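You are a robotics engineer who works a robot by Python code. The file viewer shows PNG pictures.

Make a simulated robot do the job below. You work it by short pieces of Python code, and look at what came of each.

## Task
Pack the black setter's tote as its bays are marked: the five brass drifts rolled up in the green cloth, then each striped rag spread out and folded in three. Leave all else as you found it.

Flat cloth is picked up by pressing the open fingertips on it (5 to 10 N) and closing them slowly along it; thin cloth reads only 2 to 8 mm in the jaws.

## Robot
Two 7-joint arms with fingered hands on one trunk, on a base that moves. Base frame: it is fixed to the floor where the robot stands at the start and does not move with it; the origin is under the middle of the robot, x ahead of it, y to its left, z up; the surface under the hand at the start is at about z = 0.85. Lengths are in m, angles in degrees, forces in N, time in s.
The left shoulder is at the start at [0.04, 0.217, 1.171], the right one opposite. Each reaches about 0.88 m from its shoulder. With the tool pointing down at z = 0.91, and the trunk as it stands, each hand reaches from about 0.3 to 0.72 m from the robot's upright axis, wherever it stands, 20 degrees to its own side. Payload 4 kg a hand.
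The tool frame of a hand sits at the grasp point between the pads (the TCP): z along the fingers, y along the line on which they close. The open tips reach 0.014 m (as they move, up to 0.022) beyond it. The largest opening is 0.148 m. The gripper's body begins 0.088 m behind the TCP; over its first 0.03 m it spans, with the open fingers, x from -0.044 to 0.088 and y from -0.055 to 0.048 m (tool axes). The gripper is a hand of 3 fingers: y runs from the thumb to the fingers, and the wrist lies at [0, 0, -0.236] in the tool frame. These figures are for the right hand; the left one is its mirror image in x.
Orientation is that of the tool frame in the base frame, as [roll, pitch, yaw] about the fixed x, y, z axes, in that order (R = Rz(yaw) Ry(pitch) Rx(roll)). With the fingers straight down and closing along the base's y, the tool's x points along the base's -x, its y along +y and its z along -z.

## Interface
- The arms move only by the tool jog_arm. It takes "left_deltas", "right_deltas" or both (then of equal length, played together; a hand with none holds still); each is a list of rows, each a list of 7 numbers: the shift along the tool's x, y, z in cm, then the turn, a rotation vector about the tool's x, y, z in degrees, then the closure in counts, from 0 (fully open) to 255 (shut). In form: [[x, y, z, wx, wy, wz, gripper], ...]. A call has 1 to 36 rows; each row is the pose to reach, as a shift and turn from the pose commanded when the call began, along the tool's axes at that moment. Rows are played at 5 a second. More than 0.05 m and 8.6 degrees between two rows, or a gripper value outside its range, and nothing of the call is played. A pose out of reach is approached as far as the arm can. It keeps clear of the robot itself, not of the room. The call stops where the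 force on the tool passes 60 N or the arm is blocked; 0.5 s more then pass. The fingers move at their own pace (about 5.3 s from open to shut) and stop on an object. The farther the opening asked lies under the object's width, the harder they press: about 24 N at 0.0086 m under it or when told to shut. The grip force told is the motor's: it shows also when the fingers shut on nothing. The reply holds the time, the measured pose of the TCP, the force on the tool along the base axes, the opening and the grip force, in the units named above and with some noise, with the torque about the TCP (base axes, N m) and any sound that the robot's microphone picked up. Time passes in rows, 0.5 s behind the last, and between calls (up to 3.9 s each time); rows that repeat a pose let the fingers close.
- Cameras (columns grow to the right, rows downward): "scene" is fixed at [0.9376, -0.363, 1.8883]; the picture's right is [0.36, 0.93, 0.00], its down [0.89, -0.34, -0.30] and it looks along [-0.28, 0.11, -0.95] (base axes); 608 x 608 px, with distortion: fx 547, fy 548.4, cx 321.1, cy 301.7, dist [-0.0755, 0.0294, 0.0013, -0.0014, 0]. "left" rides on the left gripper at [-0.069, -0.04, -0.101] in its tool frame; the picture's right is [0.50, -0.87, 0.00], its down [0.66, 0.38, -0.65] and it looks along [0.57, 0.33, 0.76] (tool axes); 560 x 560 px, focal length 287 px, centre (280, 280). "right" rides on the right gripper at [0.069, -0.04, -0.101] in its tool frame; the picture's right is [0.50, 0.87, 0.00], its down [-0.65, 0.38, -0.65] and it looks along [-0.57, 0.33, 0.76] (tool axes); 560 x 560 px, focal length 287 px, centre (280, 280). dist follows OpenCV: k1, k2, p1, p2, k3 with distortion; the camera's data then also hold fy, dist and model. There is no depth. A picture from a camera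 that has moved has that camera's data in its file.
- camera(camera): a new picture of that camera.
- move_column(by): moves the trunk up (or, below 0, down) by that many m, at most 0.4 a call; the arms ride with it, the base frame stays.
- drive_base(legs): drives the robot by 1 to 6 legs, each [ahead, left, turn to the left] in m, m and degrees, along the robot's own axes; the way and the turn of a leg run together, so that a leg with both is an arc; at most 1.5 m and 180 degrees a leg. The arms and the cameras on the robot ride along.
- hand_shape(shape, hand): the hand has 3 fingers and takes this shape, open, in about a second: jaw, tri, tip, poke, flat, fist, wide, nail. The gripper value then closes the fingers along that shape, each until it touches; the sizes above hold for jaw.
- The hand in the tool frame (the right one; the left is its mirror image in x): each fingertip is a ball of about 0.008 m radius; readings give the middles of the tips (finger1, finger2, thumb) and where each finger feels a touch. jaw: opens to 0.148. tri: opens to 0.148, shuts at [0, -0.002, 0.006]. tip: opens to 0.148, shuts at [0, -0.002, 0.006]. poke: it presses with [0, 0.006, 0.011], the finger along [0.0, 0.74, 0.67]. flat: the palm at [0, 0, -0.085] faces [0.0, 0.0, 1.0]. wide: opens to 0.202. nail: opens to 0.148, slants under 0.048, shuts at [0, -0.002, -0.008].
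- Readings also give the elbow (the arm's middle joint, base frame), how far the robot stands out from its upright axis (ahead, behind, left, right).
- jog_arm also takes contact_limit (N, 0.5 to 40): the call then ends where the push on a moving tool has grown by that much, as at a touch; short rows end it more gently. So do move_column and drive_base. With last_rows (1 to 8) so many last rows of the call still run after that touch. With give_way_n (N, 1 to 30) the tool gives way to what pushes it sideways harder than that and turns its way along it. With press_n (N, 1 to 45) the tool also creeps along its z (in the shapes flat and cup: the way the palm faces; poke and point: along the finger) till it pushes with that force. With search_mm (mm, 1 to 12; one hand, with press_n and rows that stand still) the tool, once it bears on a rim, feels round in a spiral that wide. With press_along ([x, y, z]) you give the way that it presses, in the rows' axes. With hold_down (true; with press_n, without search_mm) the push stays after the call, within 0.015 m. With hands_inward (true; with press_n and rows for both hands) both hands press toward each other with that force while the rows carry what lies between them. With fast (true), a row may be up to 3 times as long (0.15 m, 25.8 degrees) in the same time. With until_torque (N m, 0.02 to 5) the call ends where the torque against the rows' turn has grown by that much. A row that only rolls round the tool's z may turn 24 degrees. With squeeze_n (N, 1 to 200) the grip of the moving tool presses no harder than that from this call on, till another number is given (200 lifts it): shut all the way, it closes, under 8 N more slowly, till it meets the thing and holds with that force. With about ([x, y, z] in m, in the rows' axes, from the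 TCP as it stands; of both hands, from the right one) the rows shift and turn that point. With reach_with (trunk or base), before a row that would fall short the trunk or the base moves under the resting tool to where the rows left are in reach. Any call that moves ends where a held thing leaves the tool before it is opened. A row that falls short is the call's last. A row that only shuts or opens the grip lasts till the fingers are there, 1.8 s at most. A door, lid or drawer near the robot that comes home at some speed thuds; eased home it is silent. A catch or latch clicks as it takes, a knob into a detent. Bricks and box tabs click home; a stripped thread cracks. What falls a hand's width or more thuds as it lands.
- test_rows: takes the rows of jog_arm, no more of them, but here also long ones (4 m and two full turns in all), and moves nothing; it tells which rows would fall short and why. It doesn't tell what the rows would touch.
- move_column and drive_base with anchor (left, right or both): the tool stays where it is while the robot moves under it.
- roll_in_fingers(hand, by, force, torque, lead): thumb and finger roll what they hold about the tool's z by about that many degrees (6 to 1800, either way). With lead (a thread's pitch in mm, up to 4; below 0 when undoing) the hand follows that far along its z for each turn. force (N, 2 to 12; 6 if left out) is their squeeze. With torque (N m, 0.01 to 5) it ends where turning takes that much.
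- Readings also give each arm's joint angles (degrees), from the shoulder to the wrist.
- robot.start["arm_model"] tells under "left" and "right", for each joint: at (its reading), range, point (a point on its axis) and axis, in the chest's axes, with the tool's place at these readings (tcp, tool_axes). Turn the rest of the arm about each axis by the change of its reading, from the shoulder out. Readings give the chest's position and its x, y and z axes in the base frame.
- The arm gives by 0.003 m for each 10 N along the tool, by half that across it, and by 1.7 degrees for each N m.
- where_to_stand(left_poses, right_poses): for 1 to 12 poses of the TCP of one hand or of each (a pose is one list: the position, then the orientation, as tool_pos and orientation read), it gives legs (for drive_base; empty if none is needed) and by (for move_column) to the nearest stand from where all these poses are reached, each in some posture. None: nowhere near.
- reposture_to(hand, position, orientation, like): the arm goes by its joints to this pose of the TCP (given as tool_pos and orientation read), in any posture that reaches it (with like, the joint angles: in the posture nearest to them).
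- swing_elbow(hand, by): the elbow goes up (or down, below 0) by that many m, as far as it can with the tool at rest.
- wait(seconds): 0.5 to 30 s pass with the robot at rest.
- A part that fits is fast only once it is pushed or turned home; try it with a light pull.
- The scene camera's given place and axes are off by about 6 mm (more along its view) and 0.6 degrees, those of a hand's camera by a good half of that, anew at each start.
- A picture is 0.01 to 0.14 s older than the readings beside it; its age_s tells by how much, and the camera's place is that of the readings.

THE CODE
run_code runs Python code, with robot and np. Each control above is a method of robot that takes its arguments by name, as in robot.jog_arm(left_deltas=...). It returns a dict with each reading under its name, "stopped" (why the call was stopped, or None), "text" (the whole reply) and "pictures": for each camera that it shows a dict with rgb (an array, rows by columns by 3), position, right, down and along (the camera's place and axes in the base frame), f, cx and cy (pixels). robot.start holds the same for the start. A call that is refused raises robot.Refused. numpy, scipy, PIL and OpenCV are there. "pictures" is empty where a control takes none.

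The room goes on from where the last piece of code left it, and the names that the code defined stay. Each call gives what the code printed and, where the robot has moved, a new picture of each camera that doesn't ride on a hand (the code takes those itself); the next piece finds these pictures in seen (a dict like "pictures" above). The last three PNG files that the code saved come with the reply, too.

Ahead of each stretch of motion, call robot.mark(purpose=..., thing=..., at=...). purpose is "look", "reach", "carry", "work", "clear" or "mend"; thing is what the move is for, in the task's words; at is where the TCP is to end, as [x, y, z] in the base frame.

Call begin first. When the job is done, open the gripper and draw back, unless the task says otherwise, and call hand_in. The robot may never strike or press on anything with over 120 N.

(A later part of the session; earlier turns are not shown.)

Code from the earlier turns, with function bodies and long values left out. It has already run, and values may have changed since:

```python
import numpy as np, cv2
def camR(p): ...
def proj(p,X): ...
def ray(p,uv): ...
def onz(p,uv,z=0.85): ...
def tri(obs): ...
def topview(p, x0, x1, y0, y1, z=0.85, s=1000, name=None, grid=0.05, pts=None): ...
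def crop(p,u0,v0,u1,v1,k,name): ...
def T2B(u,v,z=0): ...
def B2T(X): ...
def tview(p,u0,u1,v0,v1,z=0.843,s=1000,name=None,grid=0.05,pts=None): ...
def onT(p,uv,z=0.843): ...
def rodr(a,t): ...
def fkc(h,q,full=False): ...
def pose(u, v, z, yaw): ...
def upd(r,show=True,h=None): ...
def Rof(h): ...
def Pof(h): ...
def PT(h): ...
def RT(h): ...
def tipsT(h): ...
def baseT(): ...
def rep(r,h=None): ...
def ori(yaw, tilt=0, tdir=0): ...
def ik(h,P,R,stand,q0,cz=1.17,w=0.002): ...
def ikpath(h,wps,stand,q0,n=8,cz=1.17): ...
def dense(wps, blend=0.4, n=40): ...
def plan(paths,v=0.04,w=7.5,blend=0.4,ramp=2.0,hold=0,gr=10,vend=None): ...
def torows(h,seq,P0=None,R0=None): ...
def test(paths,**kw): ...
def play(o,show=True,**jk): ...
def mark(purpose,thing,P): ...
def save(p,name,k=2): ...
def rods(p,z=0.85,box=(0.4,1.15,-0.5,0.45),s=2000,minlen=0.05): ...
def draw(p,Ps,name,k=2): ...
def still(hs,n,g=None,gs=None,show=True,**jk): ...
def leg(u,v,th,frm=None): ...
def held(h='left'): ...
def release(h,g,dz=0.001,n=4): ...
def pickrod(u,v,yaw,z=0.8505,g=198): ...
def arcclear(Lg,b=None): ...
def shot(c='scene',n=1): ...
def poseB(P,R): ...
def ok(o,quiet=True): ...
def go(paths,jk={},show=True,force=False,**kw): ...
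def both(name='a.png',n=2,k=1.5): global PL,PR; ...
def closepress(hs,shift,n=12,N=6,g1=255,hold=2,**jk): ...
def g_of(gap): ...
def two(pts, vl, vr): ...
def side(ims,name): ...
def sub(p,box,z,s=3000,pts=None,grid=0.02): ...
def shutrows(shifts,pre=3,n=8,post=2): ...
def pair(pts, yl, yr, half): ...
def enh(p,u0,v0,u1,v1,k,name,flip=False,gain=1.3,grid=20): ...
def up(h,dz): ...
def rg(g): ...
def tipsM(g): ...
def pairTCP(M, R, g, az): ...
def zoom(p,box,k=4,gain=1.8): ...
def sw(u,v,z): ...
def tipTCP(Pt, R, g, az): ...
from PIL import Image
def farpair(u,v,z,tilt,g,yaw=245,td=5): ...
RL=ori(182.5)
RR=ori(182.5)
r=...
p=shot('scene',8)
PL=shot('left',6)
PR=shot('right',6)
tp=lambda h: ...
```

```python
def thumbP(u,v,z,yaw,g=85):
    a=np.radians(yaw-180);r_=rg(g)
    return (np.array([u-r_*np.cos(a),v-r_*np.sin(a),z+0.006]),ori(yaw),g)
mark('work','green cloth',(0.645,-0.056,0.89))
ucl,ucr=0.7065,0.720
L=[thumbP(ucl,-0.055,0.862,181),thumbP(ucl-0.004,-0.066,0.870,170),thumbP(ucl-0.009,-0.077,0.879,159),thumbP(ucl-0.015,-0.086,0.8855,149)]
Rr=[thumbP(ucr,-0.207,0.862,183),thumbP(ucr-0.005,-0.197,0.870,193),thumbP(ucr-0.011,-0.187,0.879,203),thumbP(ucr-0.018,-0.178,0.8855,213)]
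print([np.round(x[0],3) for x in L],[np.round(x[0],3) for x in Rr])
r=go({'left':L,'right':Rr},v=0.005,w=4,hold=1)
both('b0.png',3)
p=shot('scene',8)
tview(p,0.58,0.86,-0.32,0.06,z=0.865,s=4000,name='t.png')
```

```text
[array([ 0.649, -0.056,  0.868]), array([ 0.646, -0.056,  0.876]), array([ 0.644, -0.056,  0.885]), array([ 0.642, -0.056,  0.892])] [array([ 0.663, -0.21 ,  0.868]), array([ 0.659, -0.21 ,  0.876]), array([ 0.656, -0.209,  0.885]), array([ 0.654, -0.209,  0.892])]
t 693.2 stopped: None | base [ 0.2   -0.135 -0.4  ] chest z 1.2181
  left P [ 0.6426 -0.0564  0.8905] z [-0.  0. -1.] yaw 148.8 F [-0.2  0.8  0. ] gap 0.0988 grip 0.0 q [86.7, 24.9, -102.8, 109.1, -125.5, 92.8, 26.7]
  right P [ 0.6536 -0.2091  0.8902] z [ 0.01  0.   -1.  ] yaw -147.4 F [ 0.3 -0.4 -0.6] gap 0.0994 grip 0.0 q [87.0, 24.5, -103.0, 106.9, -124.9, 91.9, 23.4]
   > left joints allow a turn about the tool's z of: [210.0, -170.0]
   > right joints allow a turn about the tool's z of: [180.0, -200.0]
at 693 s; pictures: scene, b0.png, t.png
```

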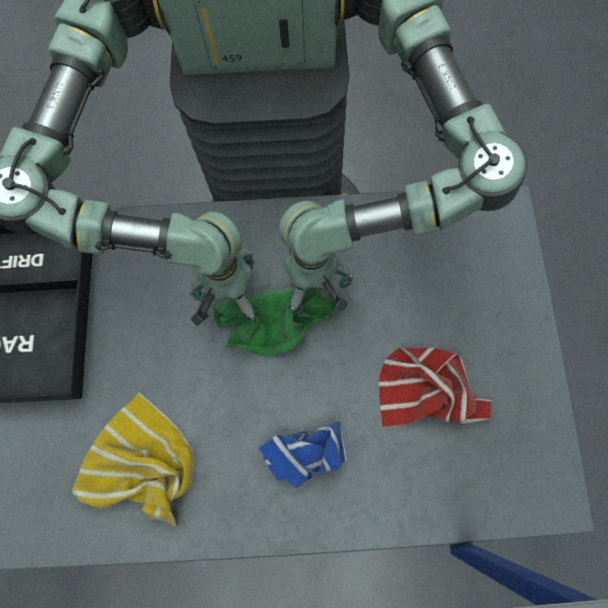

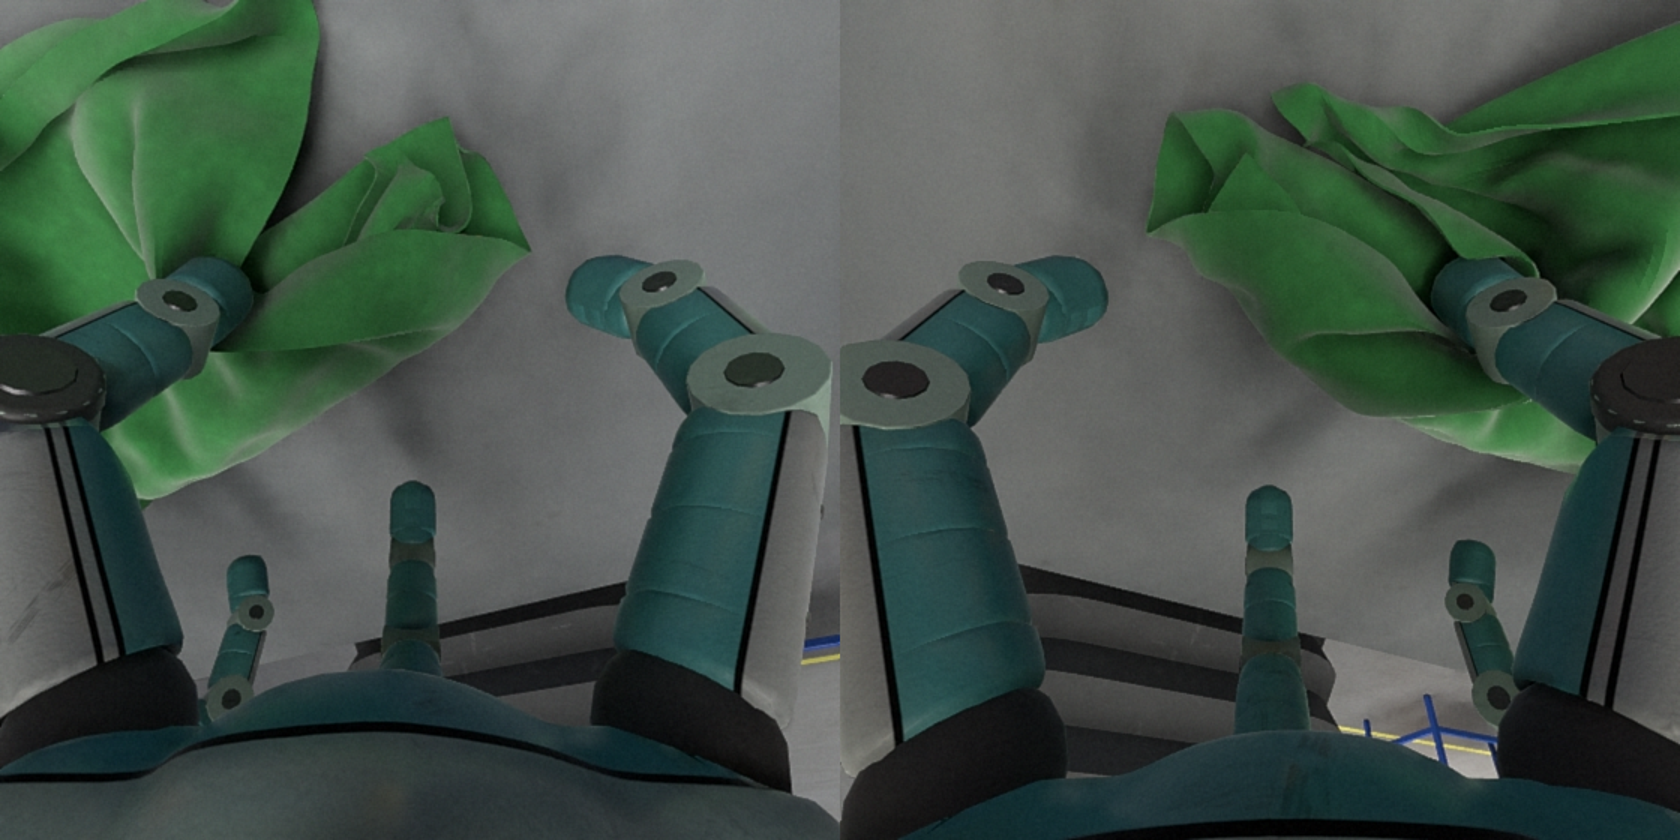

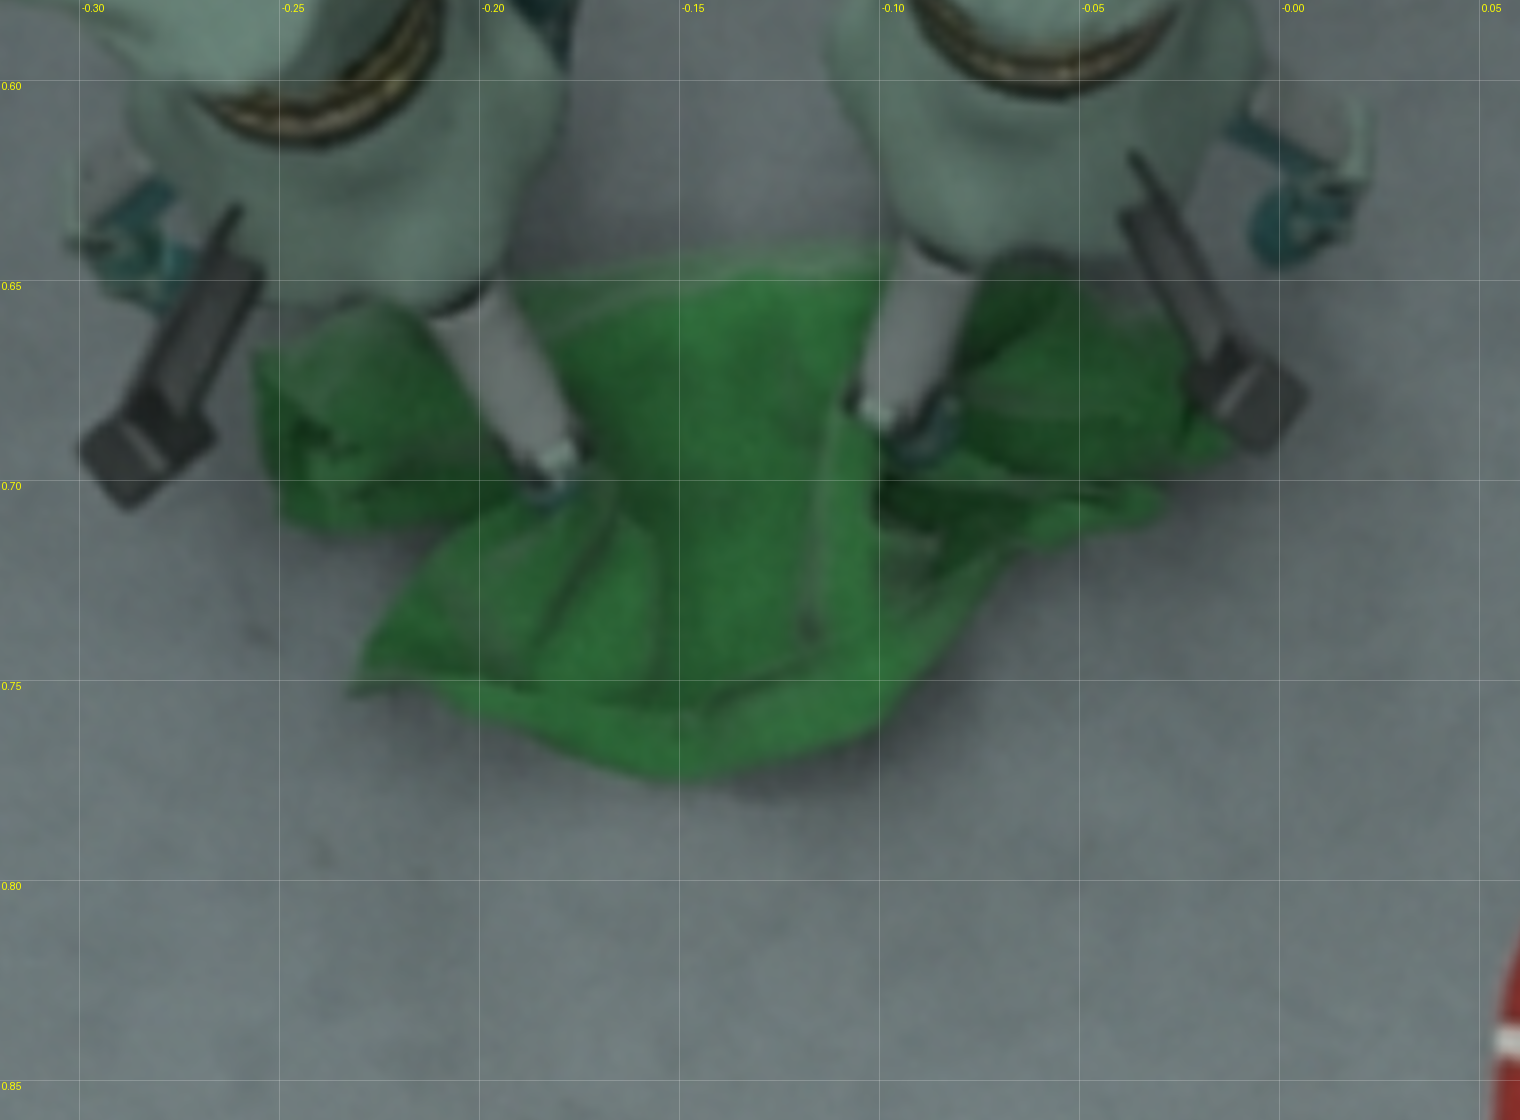

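```python
L=[thumbP(0.698,-0.080,0.896,153),thumbP(0.706,-0.052,0.89,176),thumbP(0.707,-0.046,0.872,182),thumbP(0.707,-0.046,0.8615,182),thumbP(0.742,-0.050,0.8615,182),thumbP(0.742,-0.045,0.878,182)]
Rr=[thumbP(0.708,-0.186,0.897,207),thumbP(0.722,-0.225,0.892,186),thumbP(0.724,-0.246,0.875,182),thumbP(0.722,-0.246,0.861,182),thumbP(0.722,-0.225,0.8605,182),thumbP(0.722,-0.212,0.8605,182)]
print([np.round(x[0],3) for x in L],[np.round(x[0],3) for x in Rr])
r=go({'left':L,'right':Rr},v=0.008,w=6,blend=0.3,hold=1)
both('b0.png',3)
p=shot('scene',8)
tview(p,0.58,0.86,-0.32,0.06,z=0.865,s=4000,name='t.png')
```

```text
[array([ 0.647, -0.054,  0.902]), array([ 0.649, -0.048,  0.896]), array([ 0.65 , -0.048,  0.878]), array([ 0.65 , -0.048,  0.868]), array([ 0.685, -0.052,  0.868]), array([ 0.685, -0.047,  0.884])] [array([ 0.657, -0.212,  0.903]), array([ 0.665, -0.231,  0.898]), array([ 0.667, -0.248,  0.881]), array([ 0.665, -0.248,  0.867]), array([ 0.665, -0.227,  0.866]), array([ 0.665, -0.214,  0.866])]
t 697.4 stopped: None | base [ 0.2   -0.135 -0.4  ] chest z 1.2181
  left P [ 0.6847 -0.0469  0.884 ] z [ 0. -0. -1.] yaw -177.9 F [0.2 0.1 0.8] gap 0.0987 grip 0.0 q [83.1, 25.1, -98.0, 100.0, -127.7, 96.1, 49.3]
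  right P [ 0.6648 -0.2141  0.8665] z [-0. -0. -1.] yaw -178.0 F [ 0.5 -0.9  0.3] gap 0.0994 grip 0.0 q [81.5, 24.8, -99.6, 102.9, -129.3, 94.7, 49.1]
   > left joints allow a turn about the tool's z of: [230.0, -150.0]
   > right joints allow a turn about the tool's z of: [150.0, -230.0]
at 698 s; pictures: scene, b0.png, t.png
```

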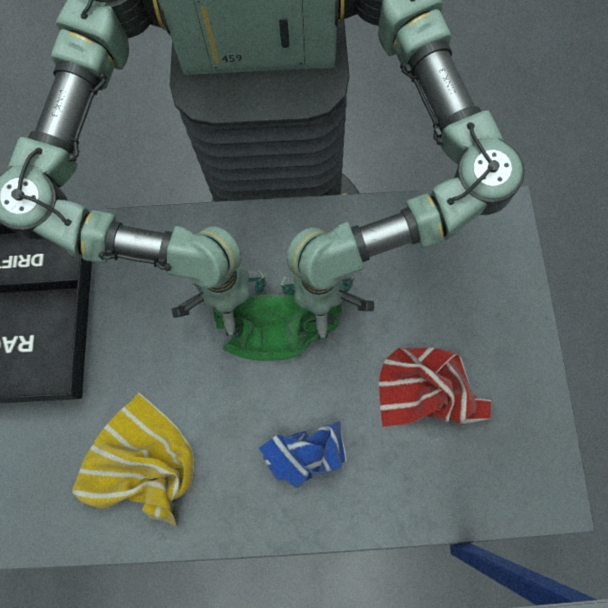

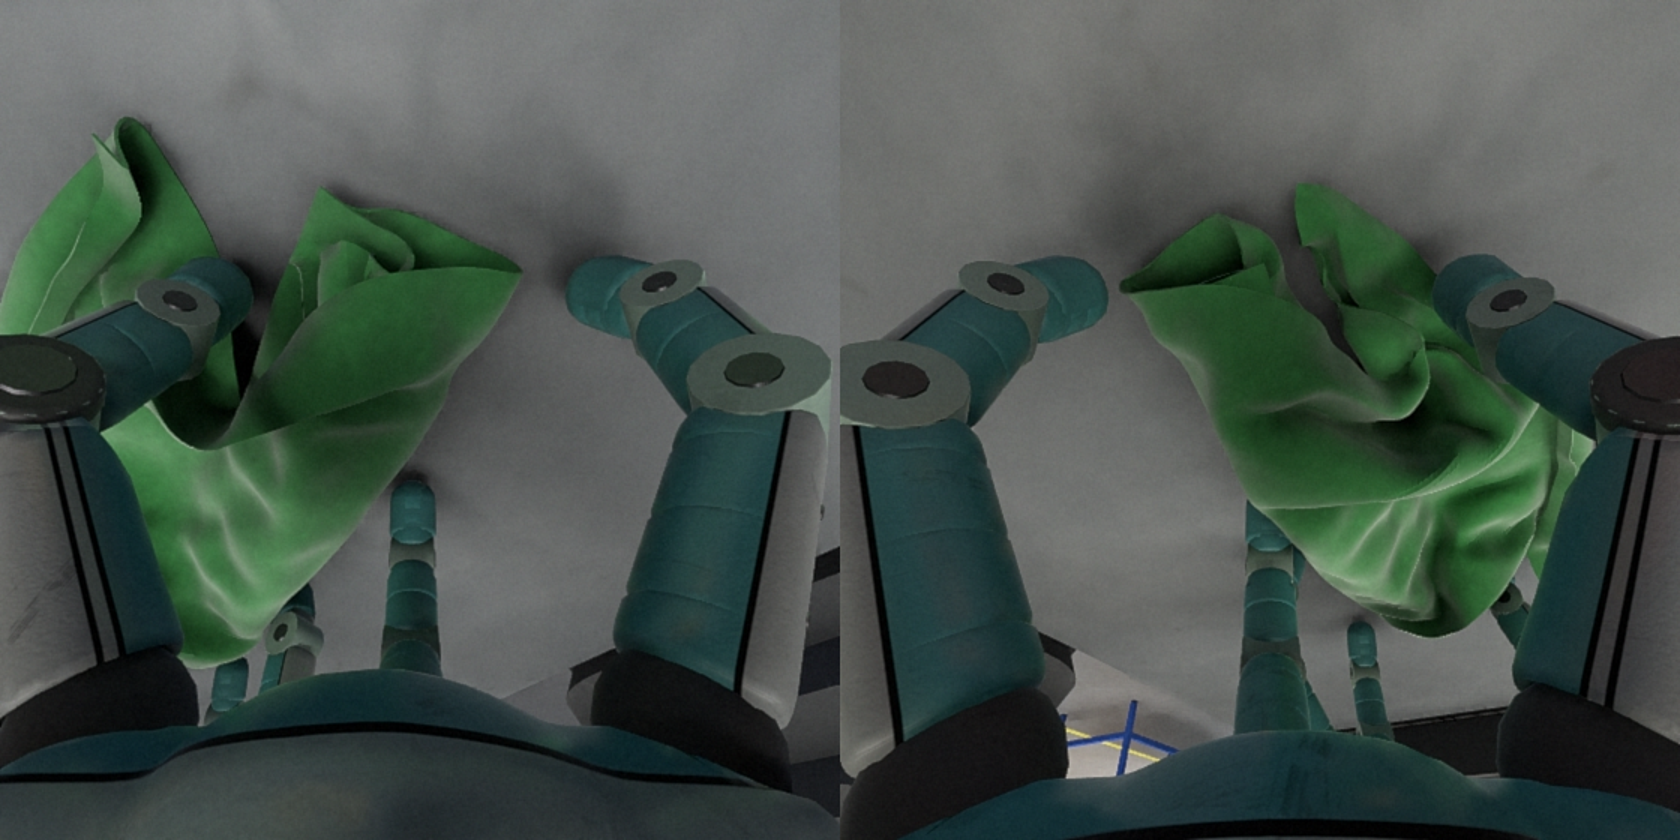

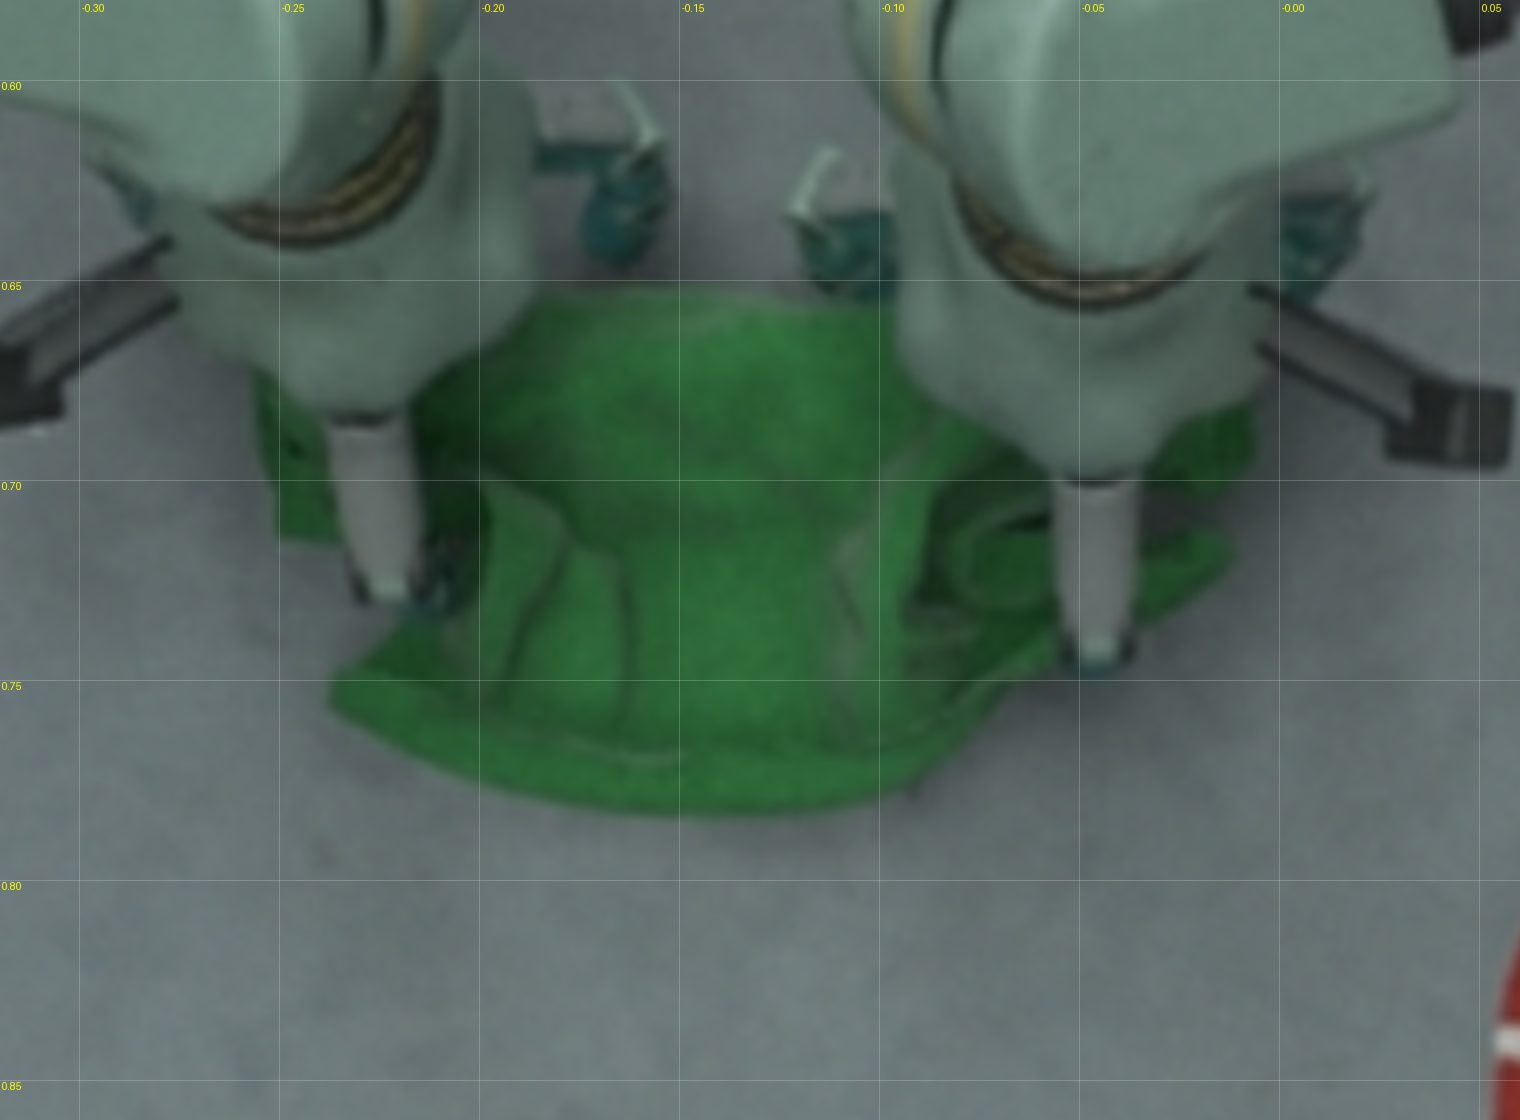

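```python
PL=shot('left',8)
Image.fromarray(zoom(PL,(170,100,470,370),5,2.4)).save('z2.png')
side([sub(PL,(0.64,0.77,-0.12,0.01),0.856,7000,grid=0.01),sub(PL,(0.64,0.77,-0.12,0.01),0.872,7000,grid=0.01)],'t2.png')
p=shot('scene',12)
Image.fromarray(zoom(p,(270,290,350,370),14,2.4)).save('z.png')
print(tipsT('left'),B2T(PL['position']))
```

```text
[[ 0.65415269  0.00134686  0.87791347]
 [ 0.65870546 -0.09825305  0.87809062]
 [ 0.7416055  -0.04487935  0.87809884]] [0.72129026 0.02339139 0.9853    ]
at 698 s; pictures: z2.png, t2.png, z.png
```

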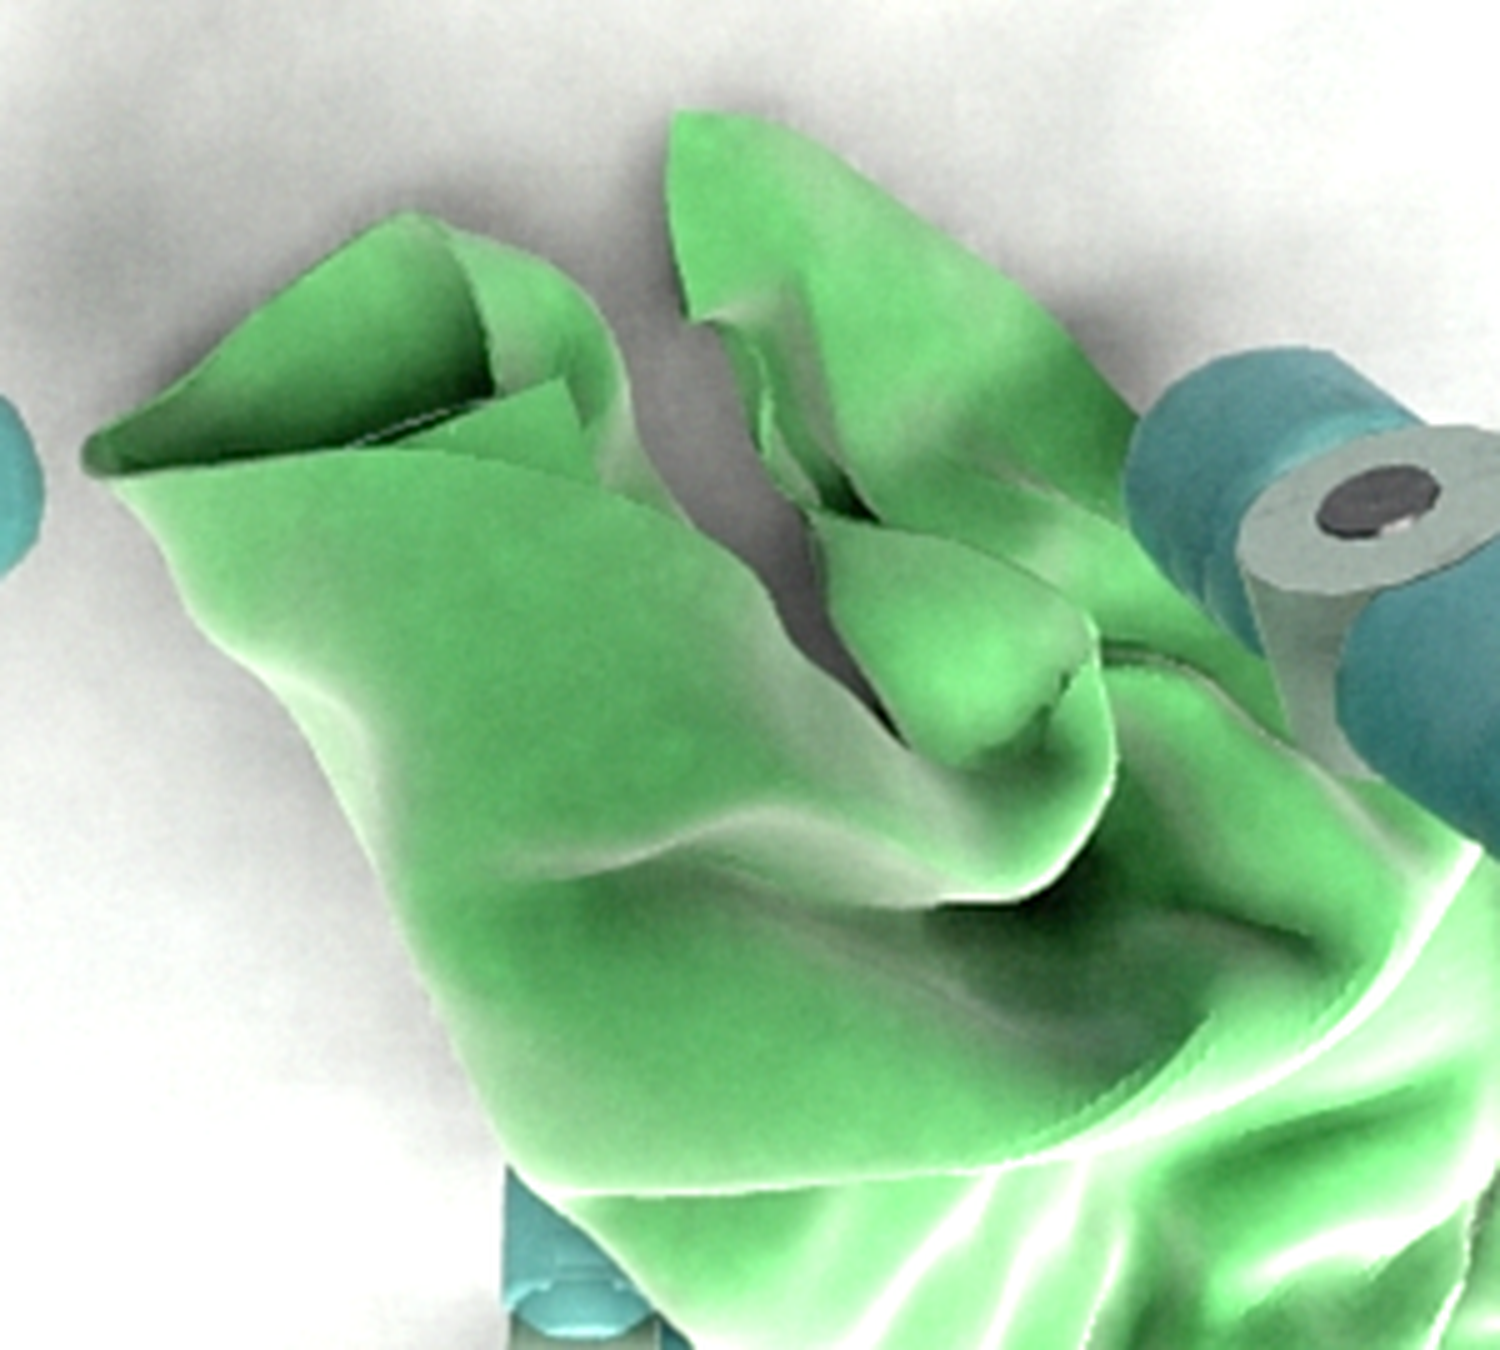

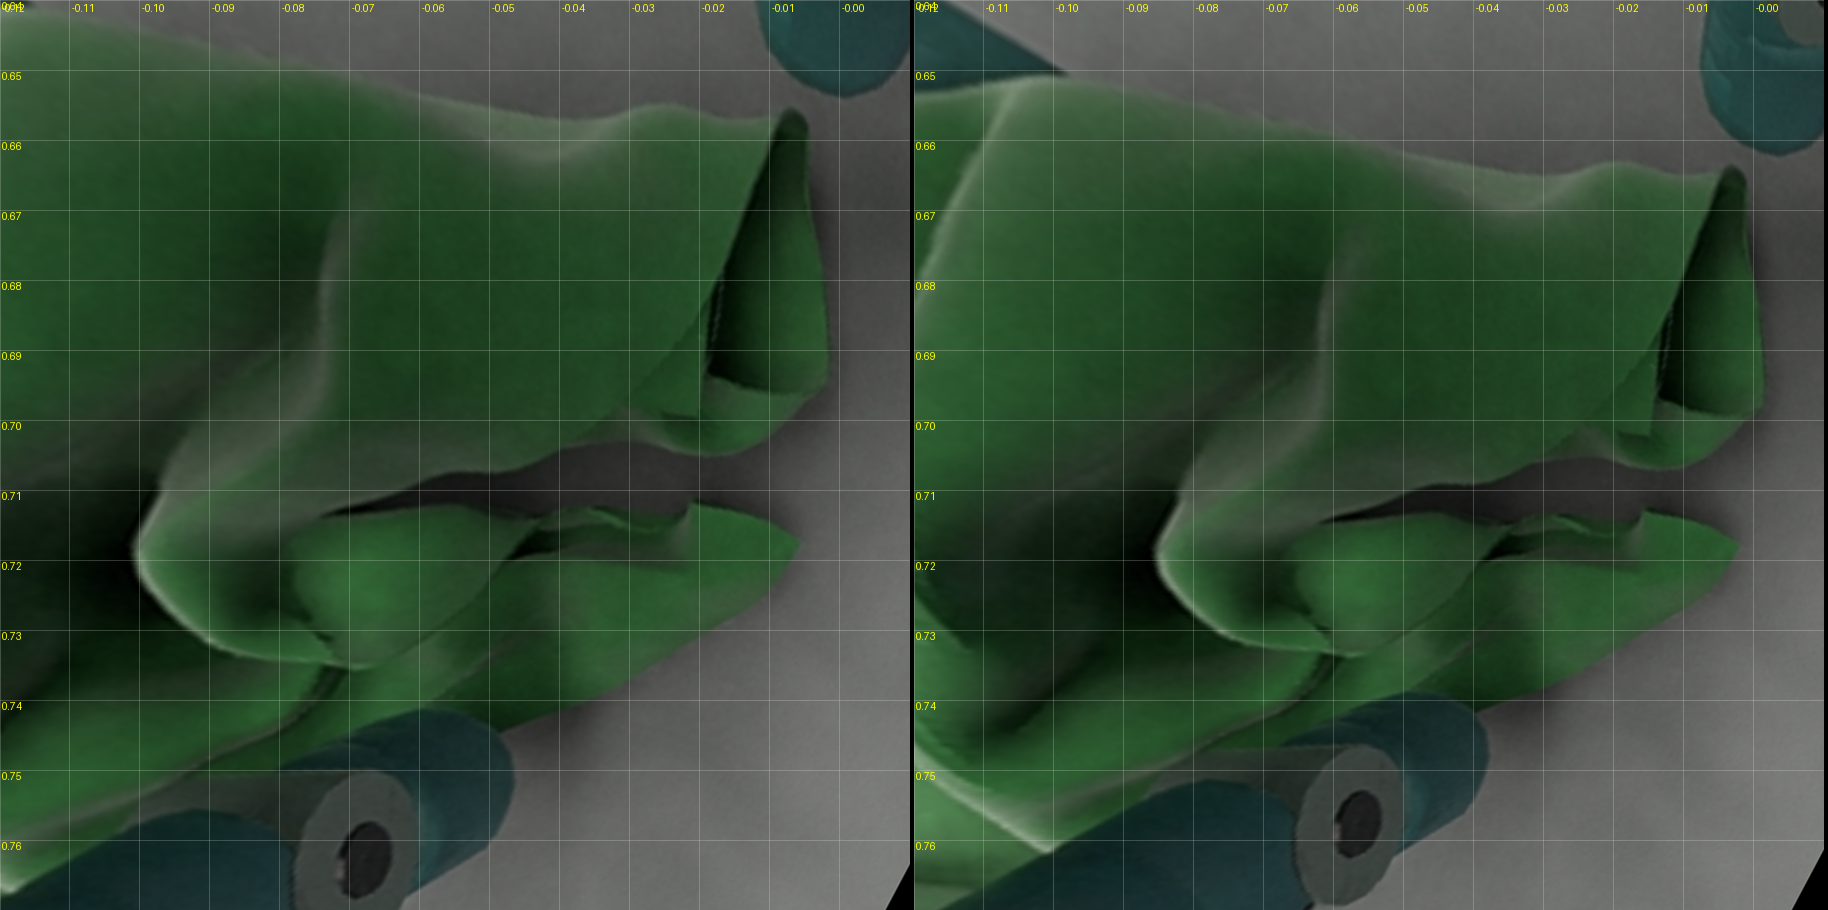

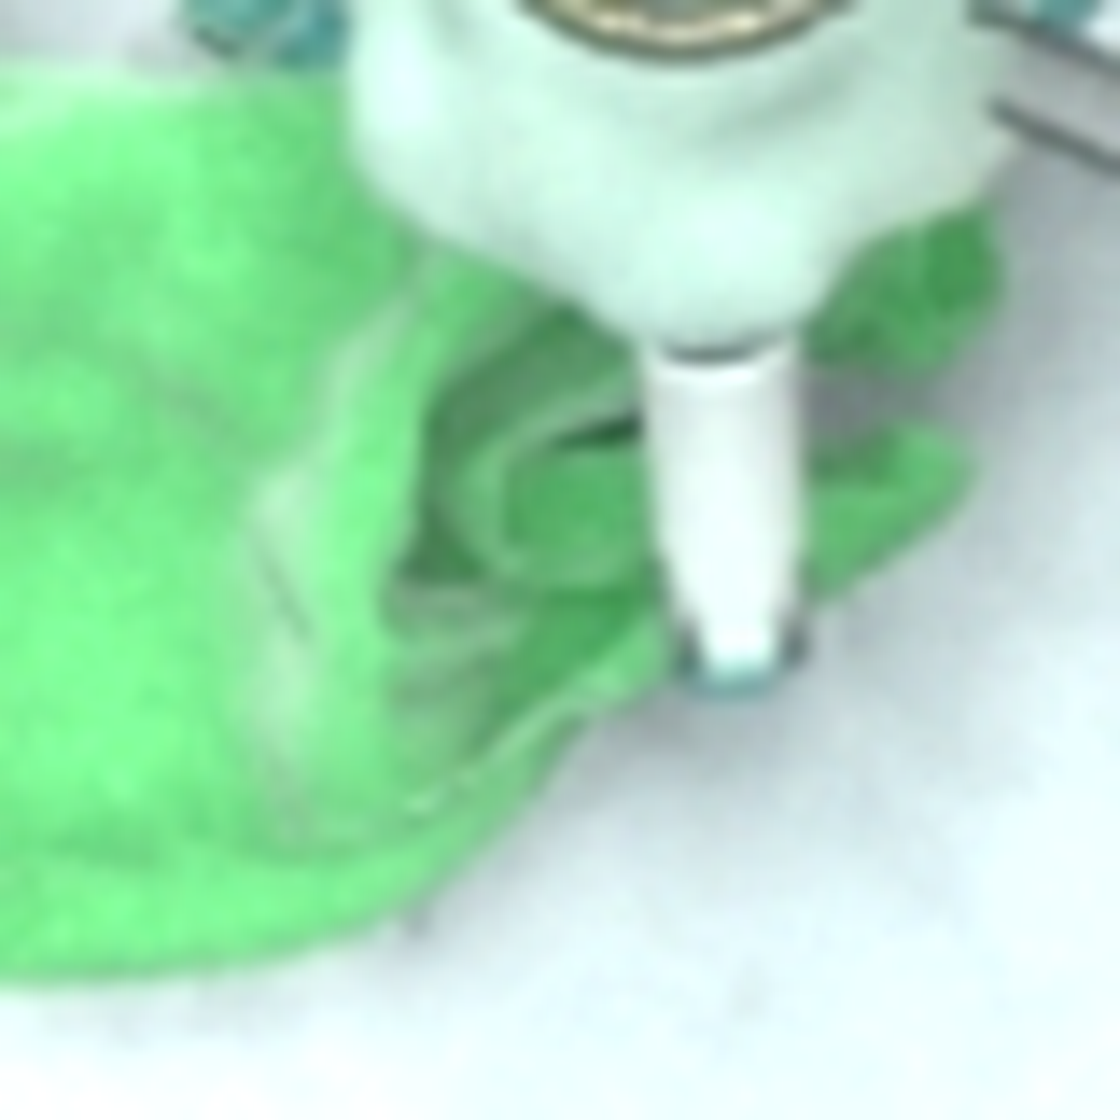

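```python
mark('mend','green cloth',(0.722,-0.02,0.867))
RL=ori(205)
r=go({'left':[((0.69,-0.04,0.905),ori(186),100),((0.715,-0.022,0.903),ori(200),180),((0.723,-0.018,0.888),RL,200),((0.723,-0.018,0.870),RL,200)]},v=0.015,gr=12,show=False)
r=play(shutrows({'left':(0.002,0,0)},pre=3,n=7),press_n=8)
if not r['stopped']:
    r=go({'left':[((0.74,-0.02,0.892),ori(200),255),((0.792,-0.028,0.898),ori(185),255)]},v=0.012,hold=1)
both('b0.png',3)
p=shot('scene',8)
tview(p,0.58,0.86,-0.32,0.06,z=0.865,s=4000,name='t.png')
```

```text
t 705.1 stopped: None | base [ 0.2   -0.135 -0.4  ] chest z 1.2182
  left P [ 0.7243 -0.0186  0.866 ] z [-0. -0. -1.] yaw -155.0 F [-1.9  0.9  7.9] gap 0.0 grip 24.1 q [79.8, 26.1, -95.2, 90.0, -128.5, 96.3, 61.2]
   > left_mean force: [-1.66, 1.13, 7.75]
   > left_touch: [[-0.0078, 0.002, 0.015], -, -]
   > right_mean force: [0.18, -0.56, 0.33]
   > left joints allow a turn about the tool's z of: [240.0, -130.0]
t 707.4 stopped: None | base [ 0.2   -0.135 -0.4  ] chest z 1.2181
  left P [ 0.7927 -0.0279  0.8948] z [-0. -0. -1.] yaw -175.0 F [0.2 0.3 1.1] gap 0.0 grip 24.3 q [85.1, 18.6, -97.6, 70.9, -120.5, 95.3, 29.2]
   > left joints allow a turn about the tool's z of: [200.0, -160.0]
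at 707 s; pictures: scene, b0.png, t.png
```

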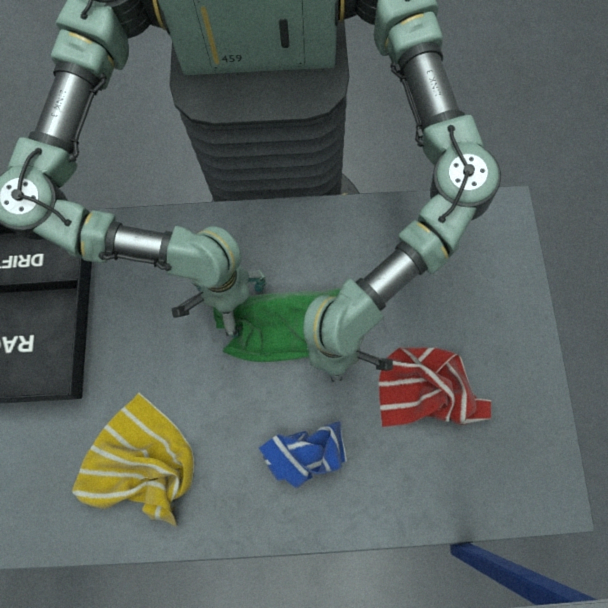

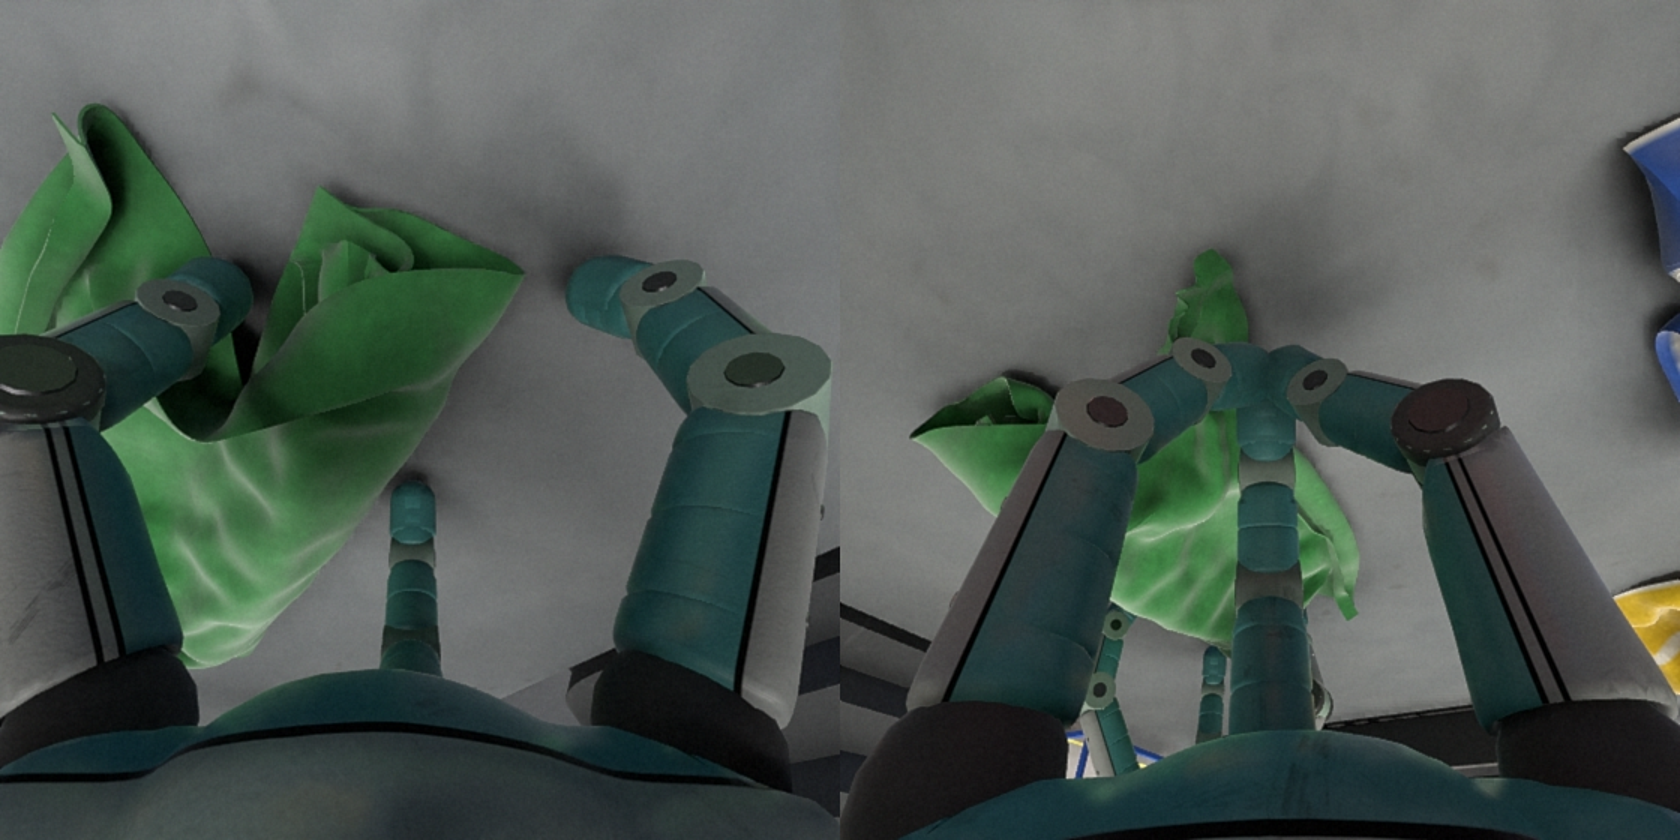

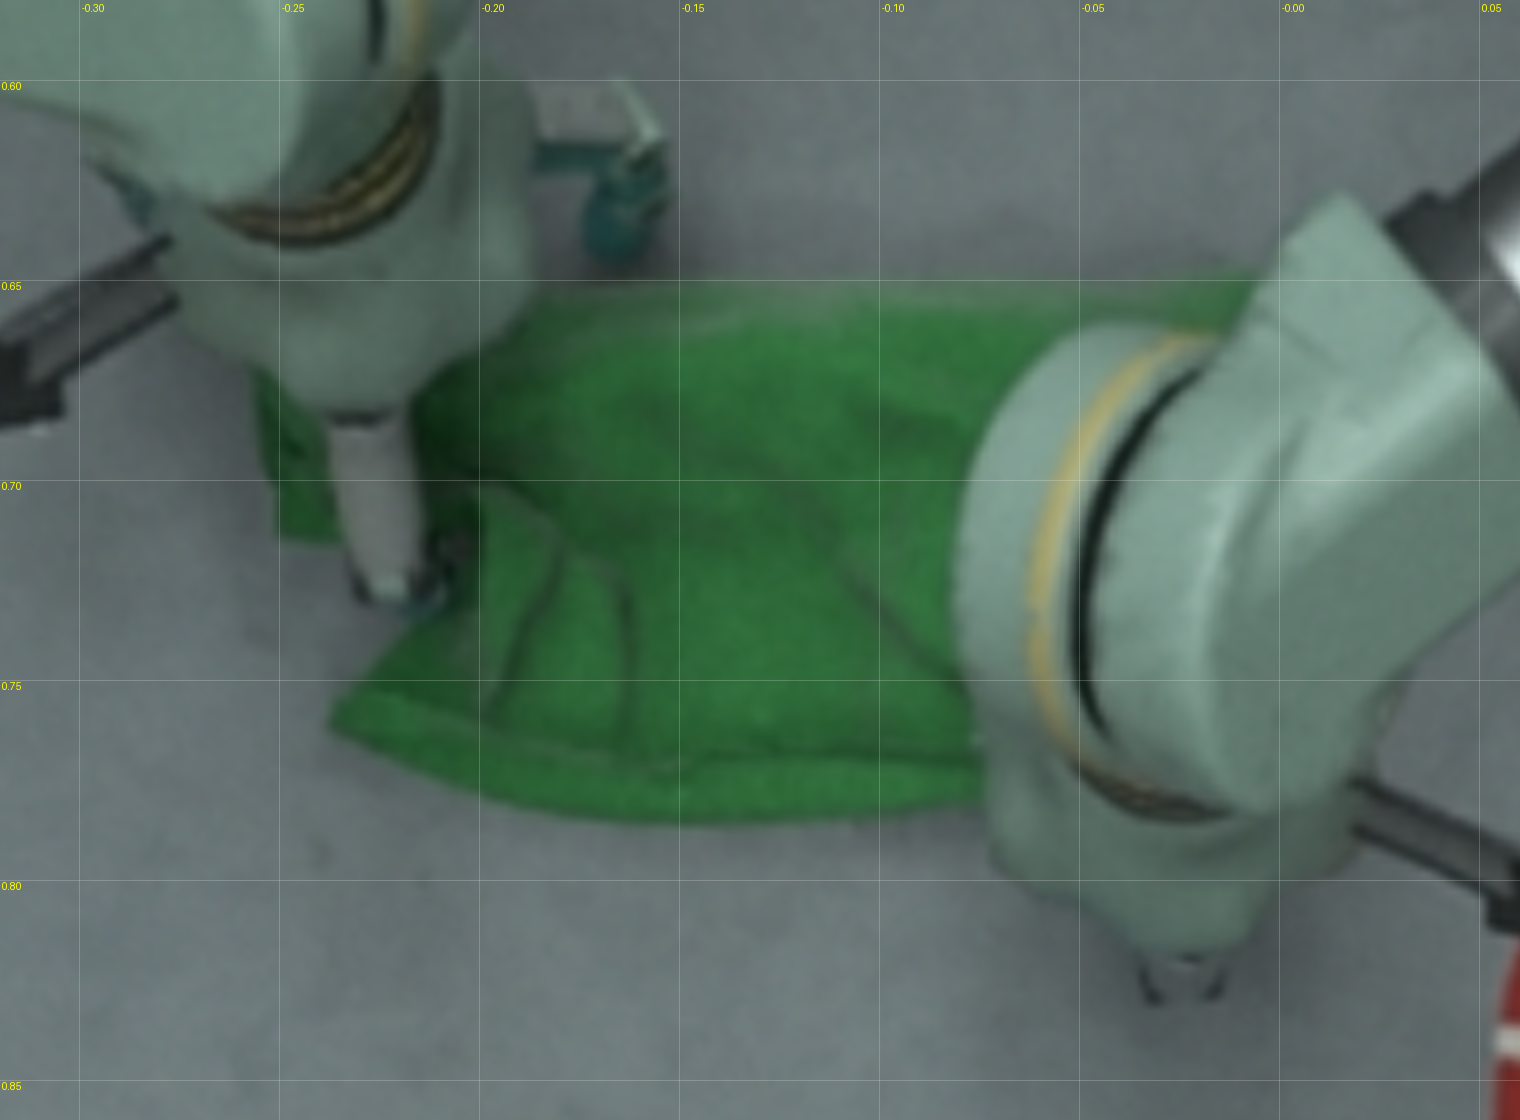

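```python
PL=shot('left',8)
Image.fromarray(zoom(PL,(40,140,380,440),4,2.2)).save('z2.png')
print(onT(PL,(246.7,166.7),0.854),onT(PL,(246.7,166.7),0.88),tipsT('left'))
r=robot.wait(seconds=0.5);upd(r)
side([sub(PL,(0.64,0.83,-0.12,0.03),0.856,5000,grid=0.02)],'t2.png')
```

```text
[[0.79022974 0.0059474  0.854     ]] [[0.79677133 0.01291556 0.88      ]] [[ 0.78897837 -0.02271244  0.8894    ]
 [ 0.7891912  -0.03202934  0.8884    ]
 [ 0.79770871 -0.02726887  0.8886    ]]
t 707.9 stopped: None | base [ 0.2   -0.135 -0.4  ] chest z 1.2181
  left P [ 0.7929 -0.0281  0.8948] z [-0. -0. -1.] yaw -175.0 F [0.  0.  0.7] gap 0.0 grip 3.1 q [85.1, 18.6, -97.6, 70.9, -120.5, 95.3, 29.2]
  right P [ 0.6646 -0.2142  0.8663] z [-0. -0. -1.] yaw -178.0 F [ 0.2 -0.4  0.2] gap 0.0994 grip 0.1 q [81.5, 24.8, -99.6, 103.0, -129.4, 94.7, 49.1]
   > left_mean force: [0.18, 0.35, 0.72]
   > right_mean force: [0.09, -0.51, 0.4]
at 708 s; pictures: scene, z2.png, t2.png
```

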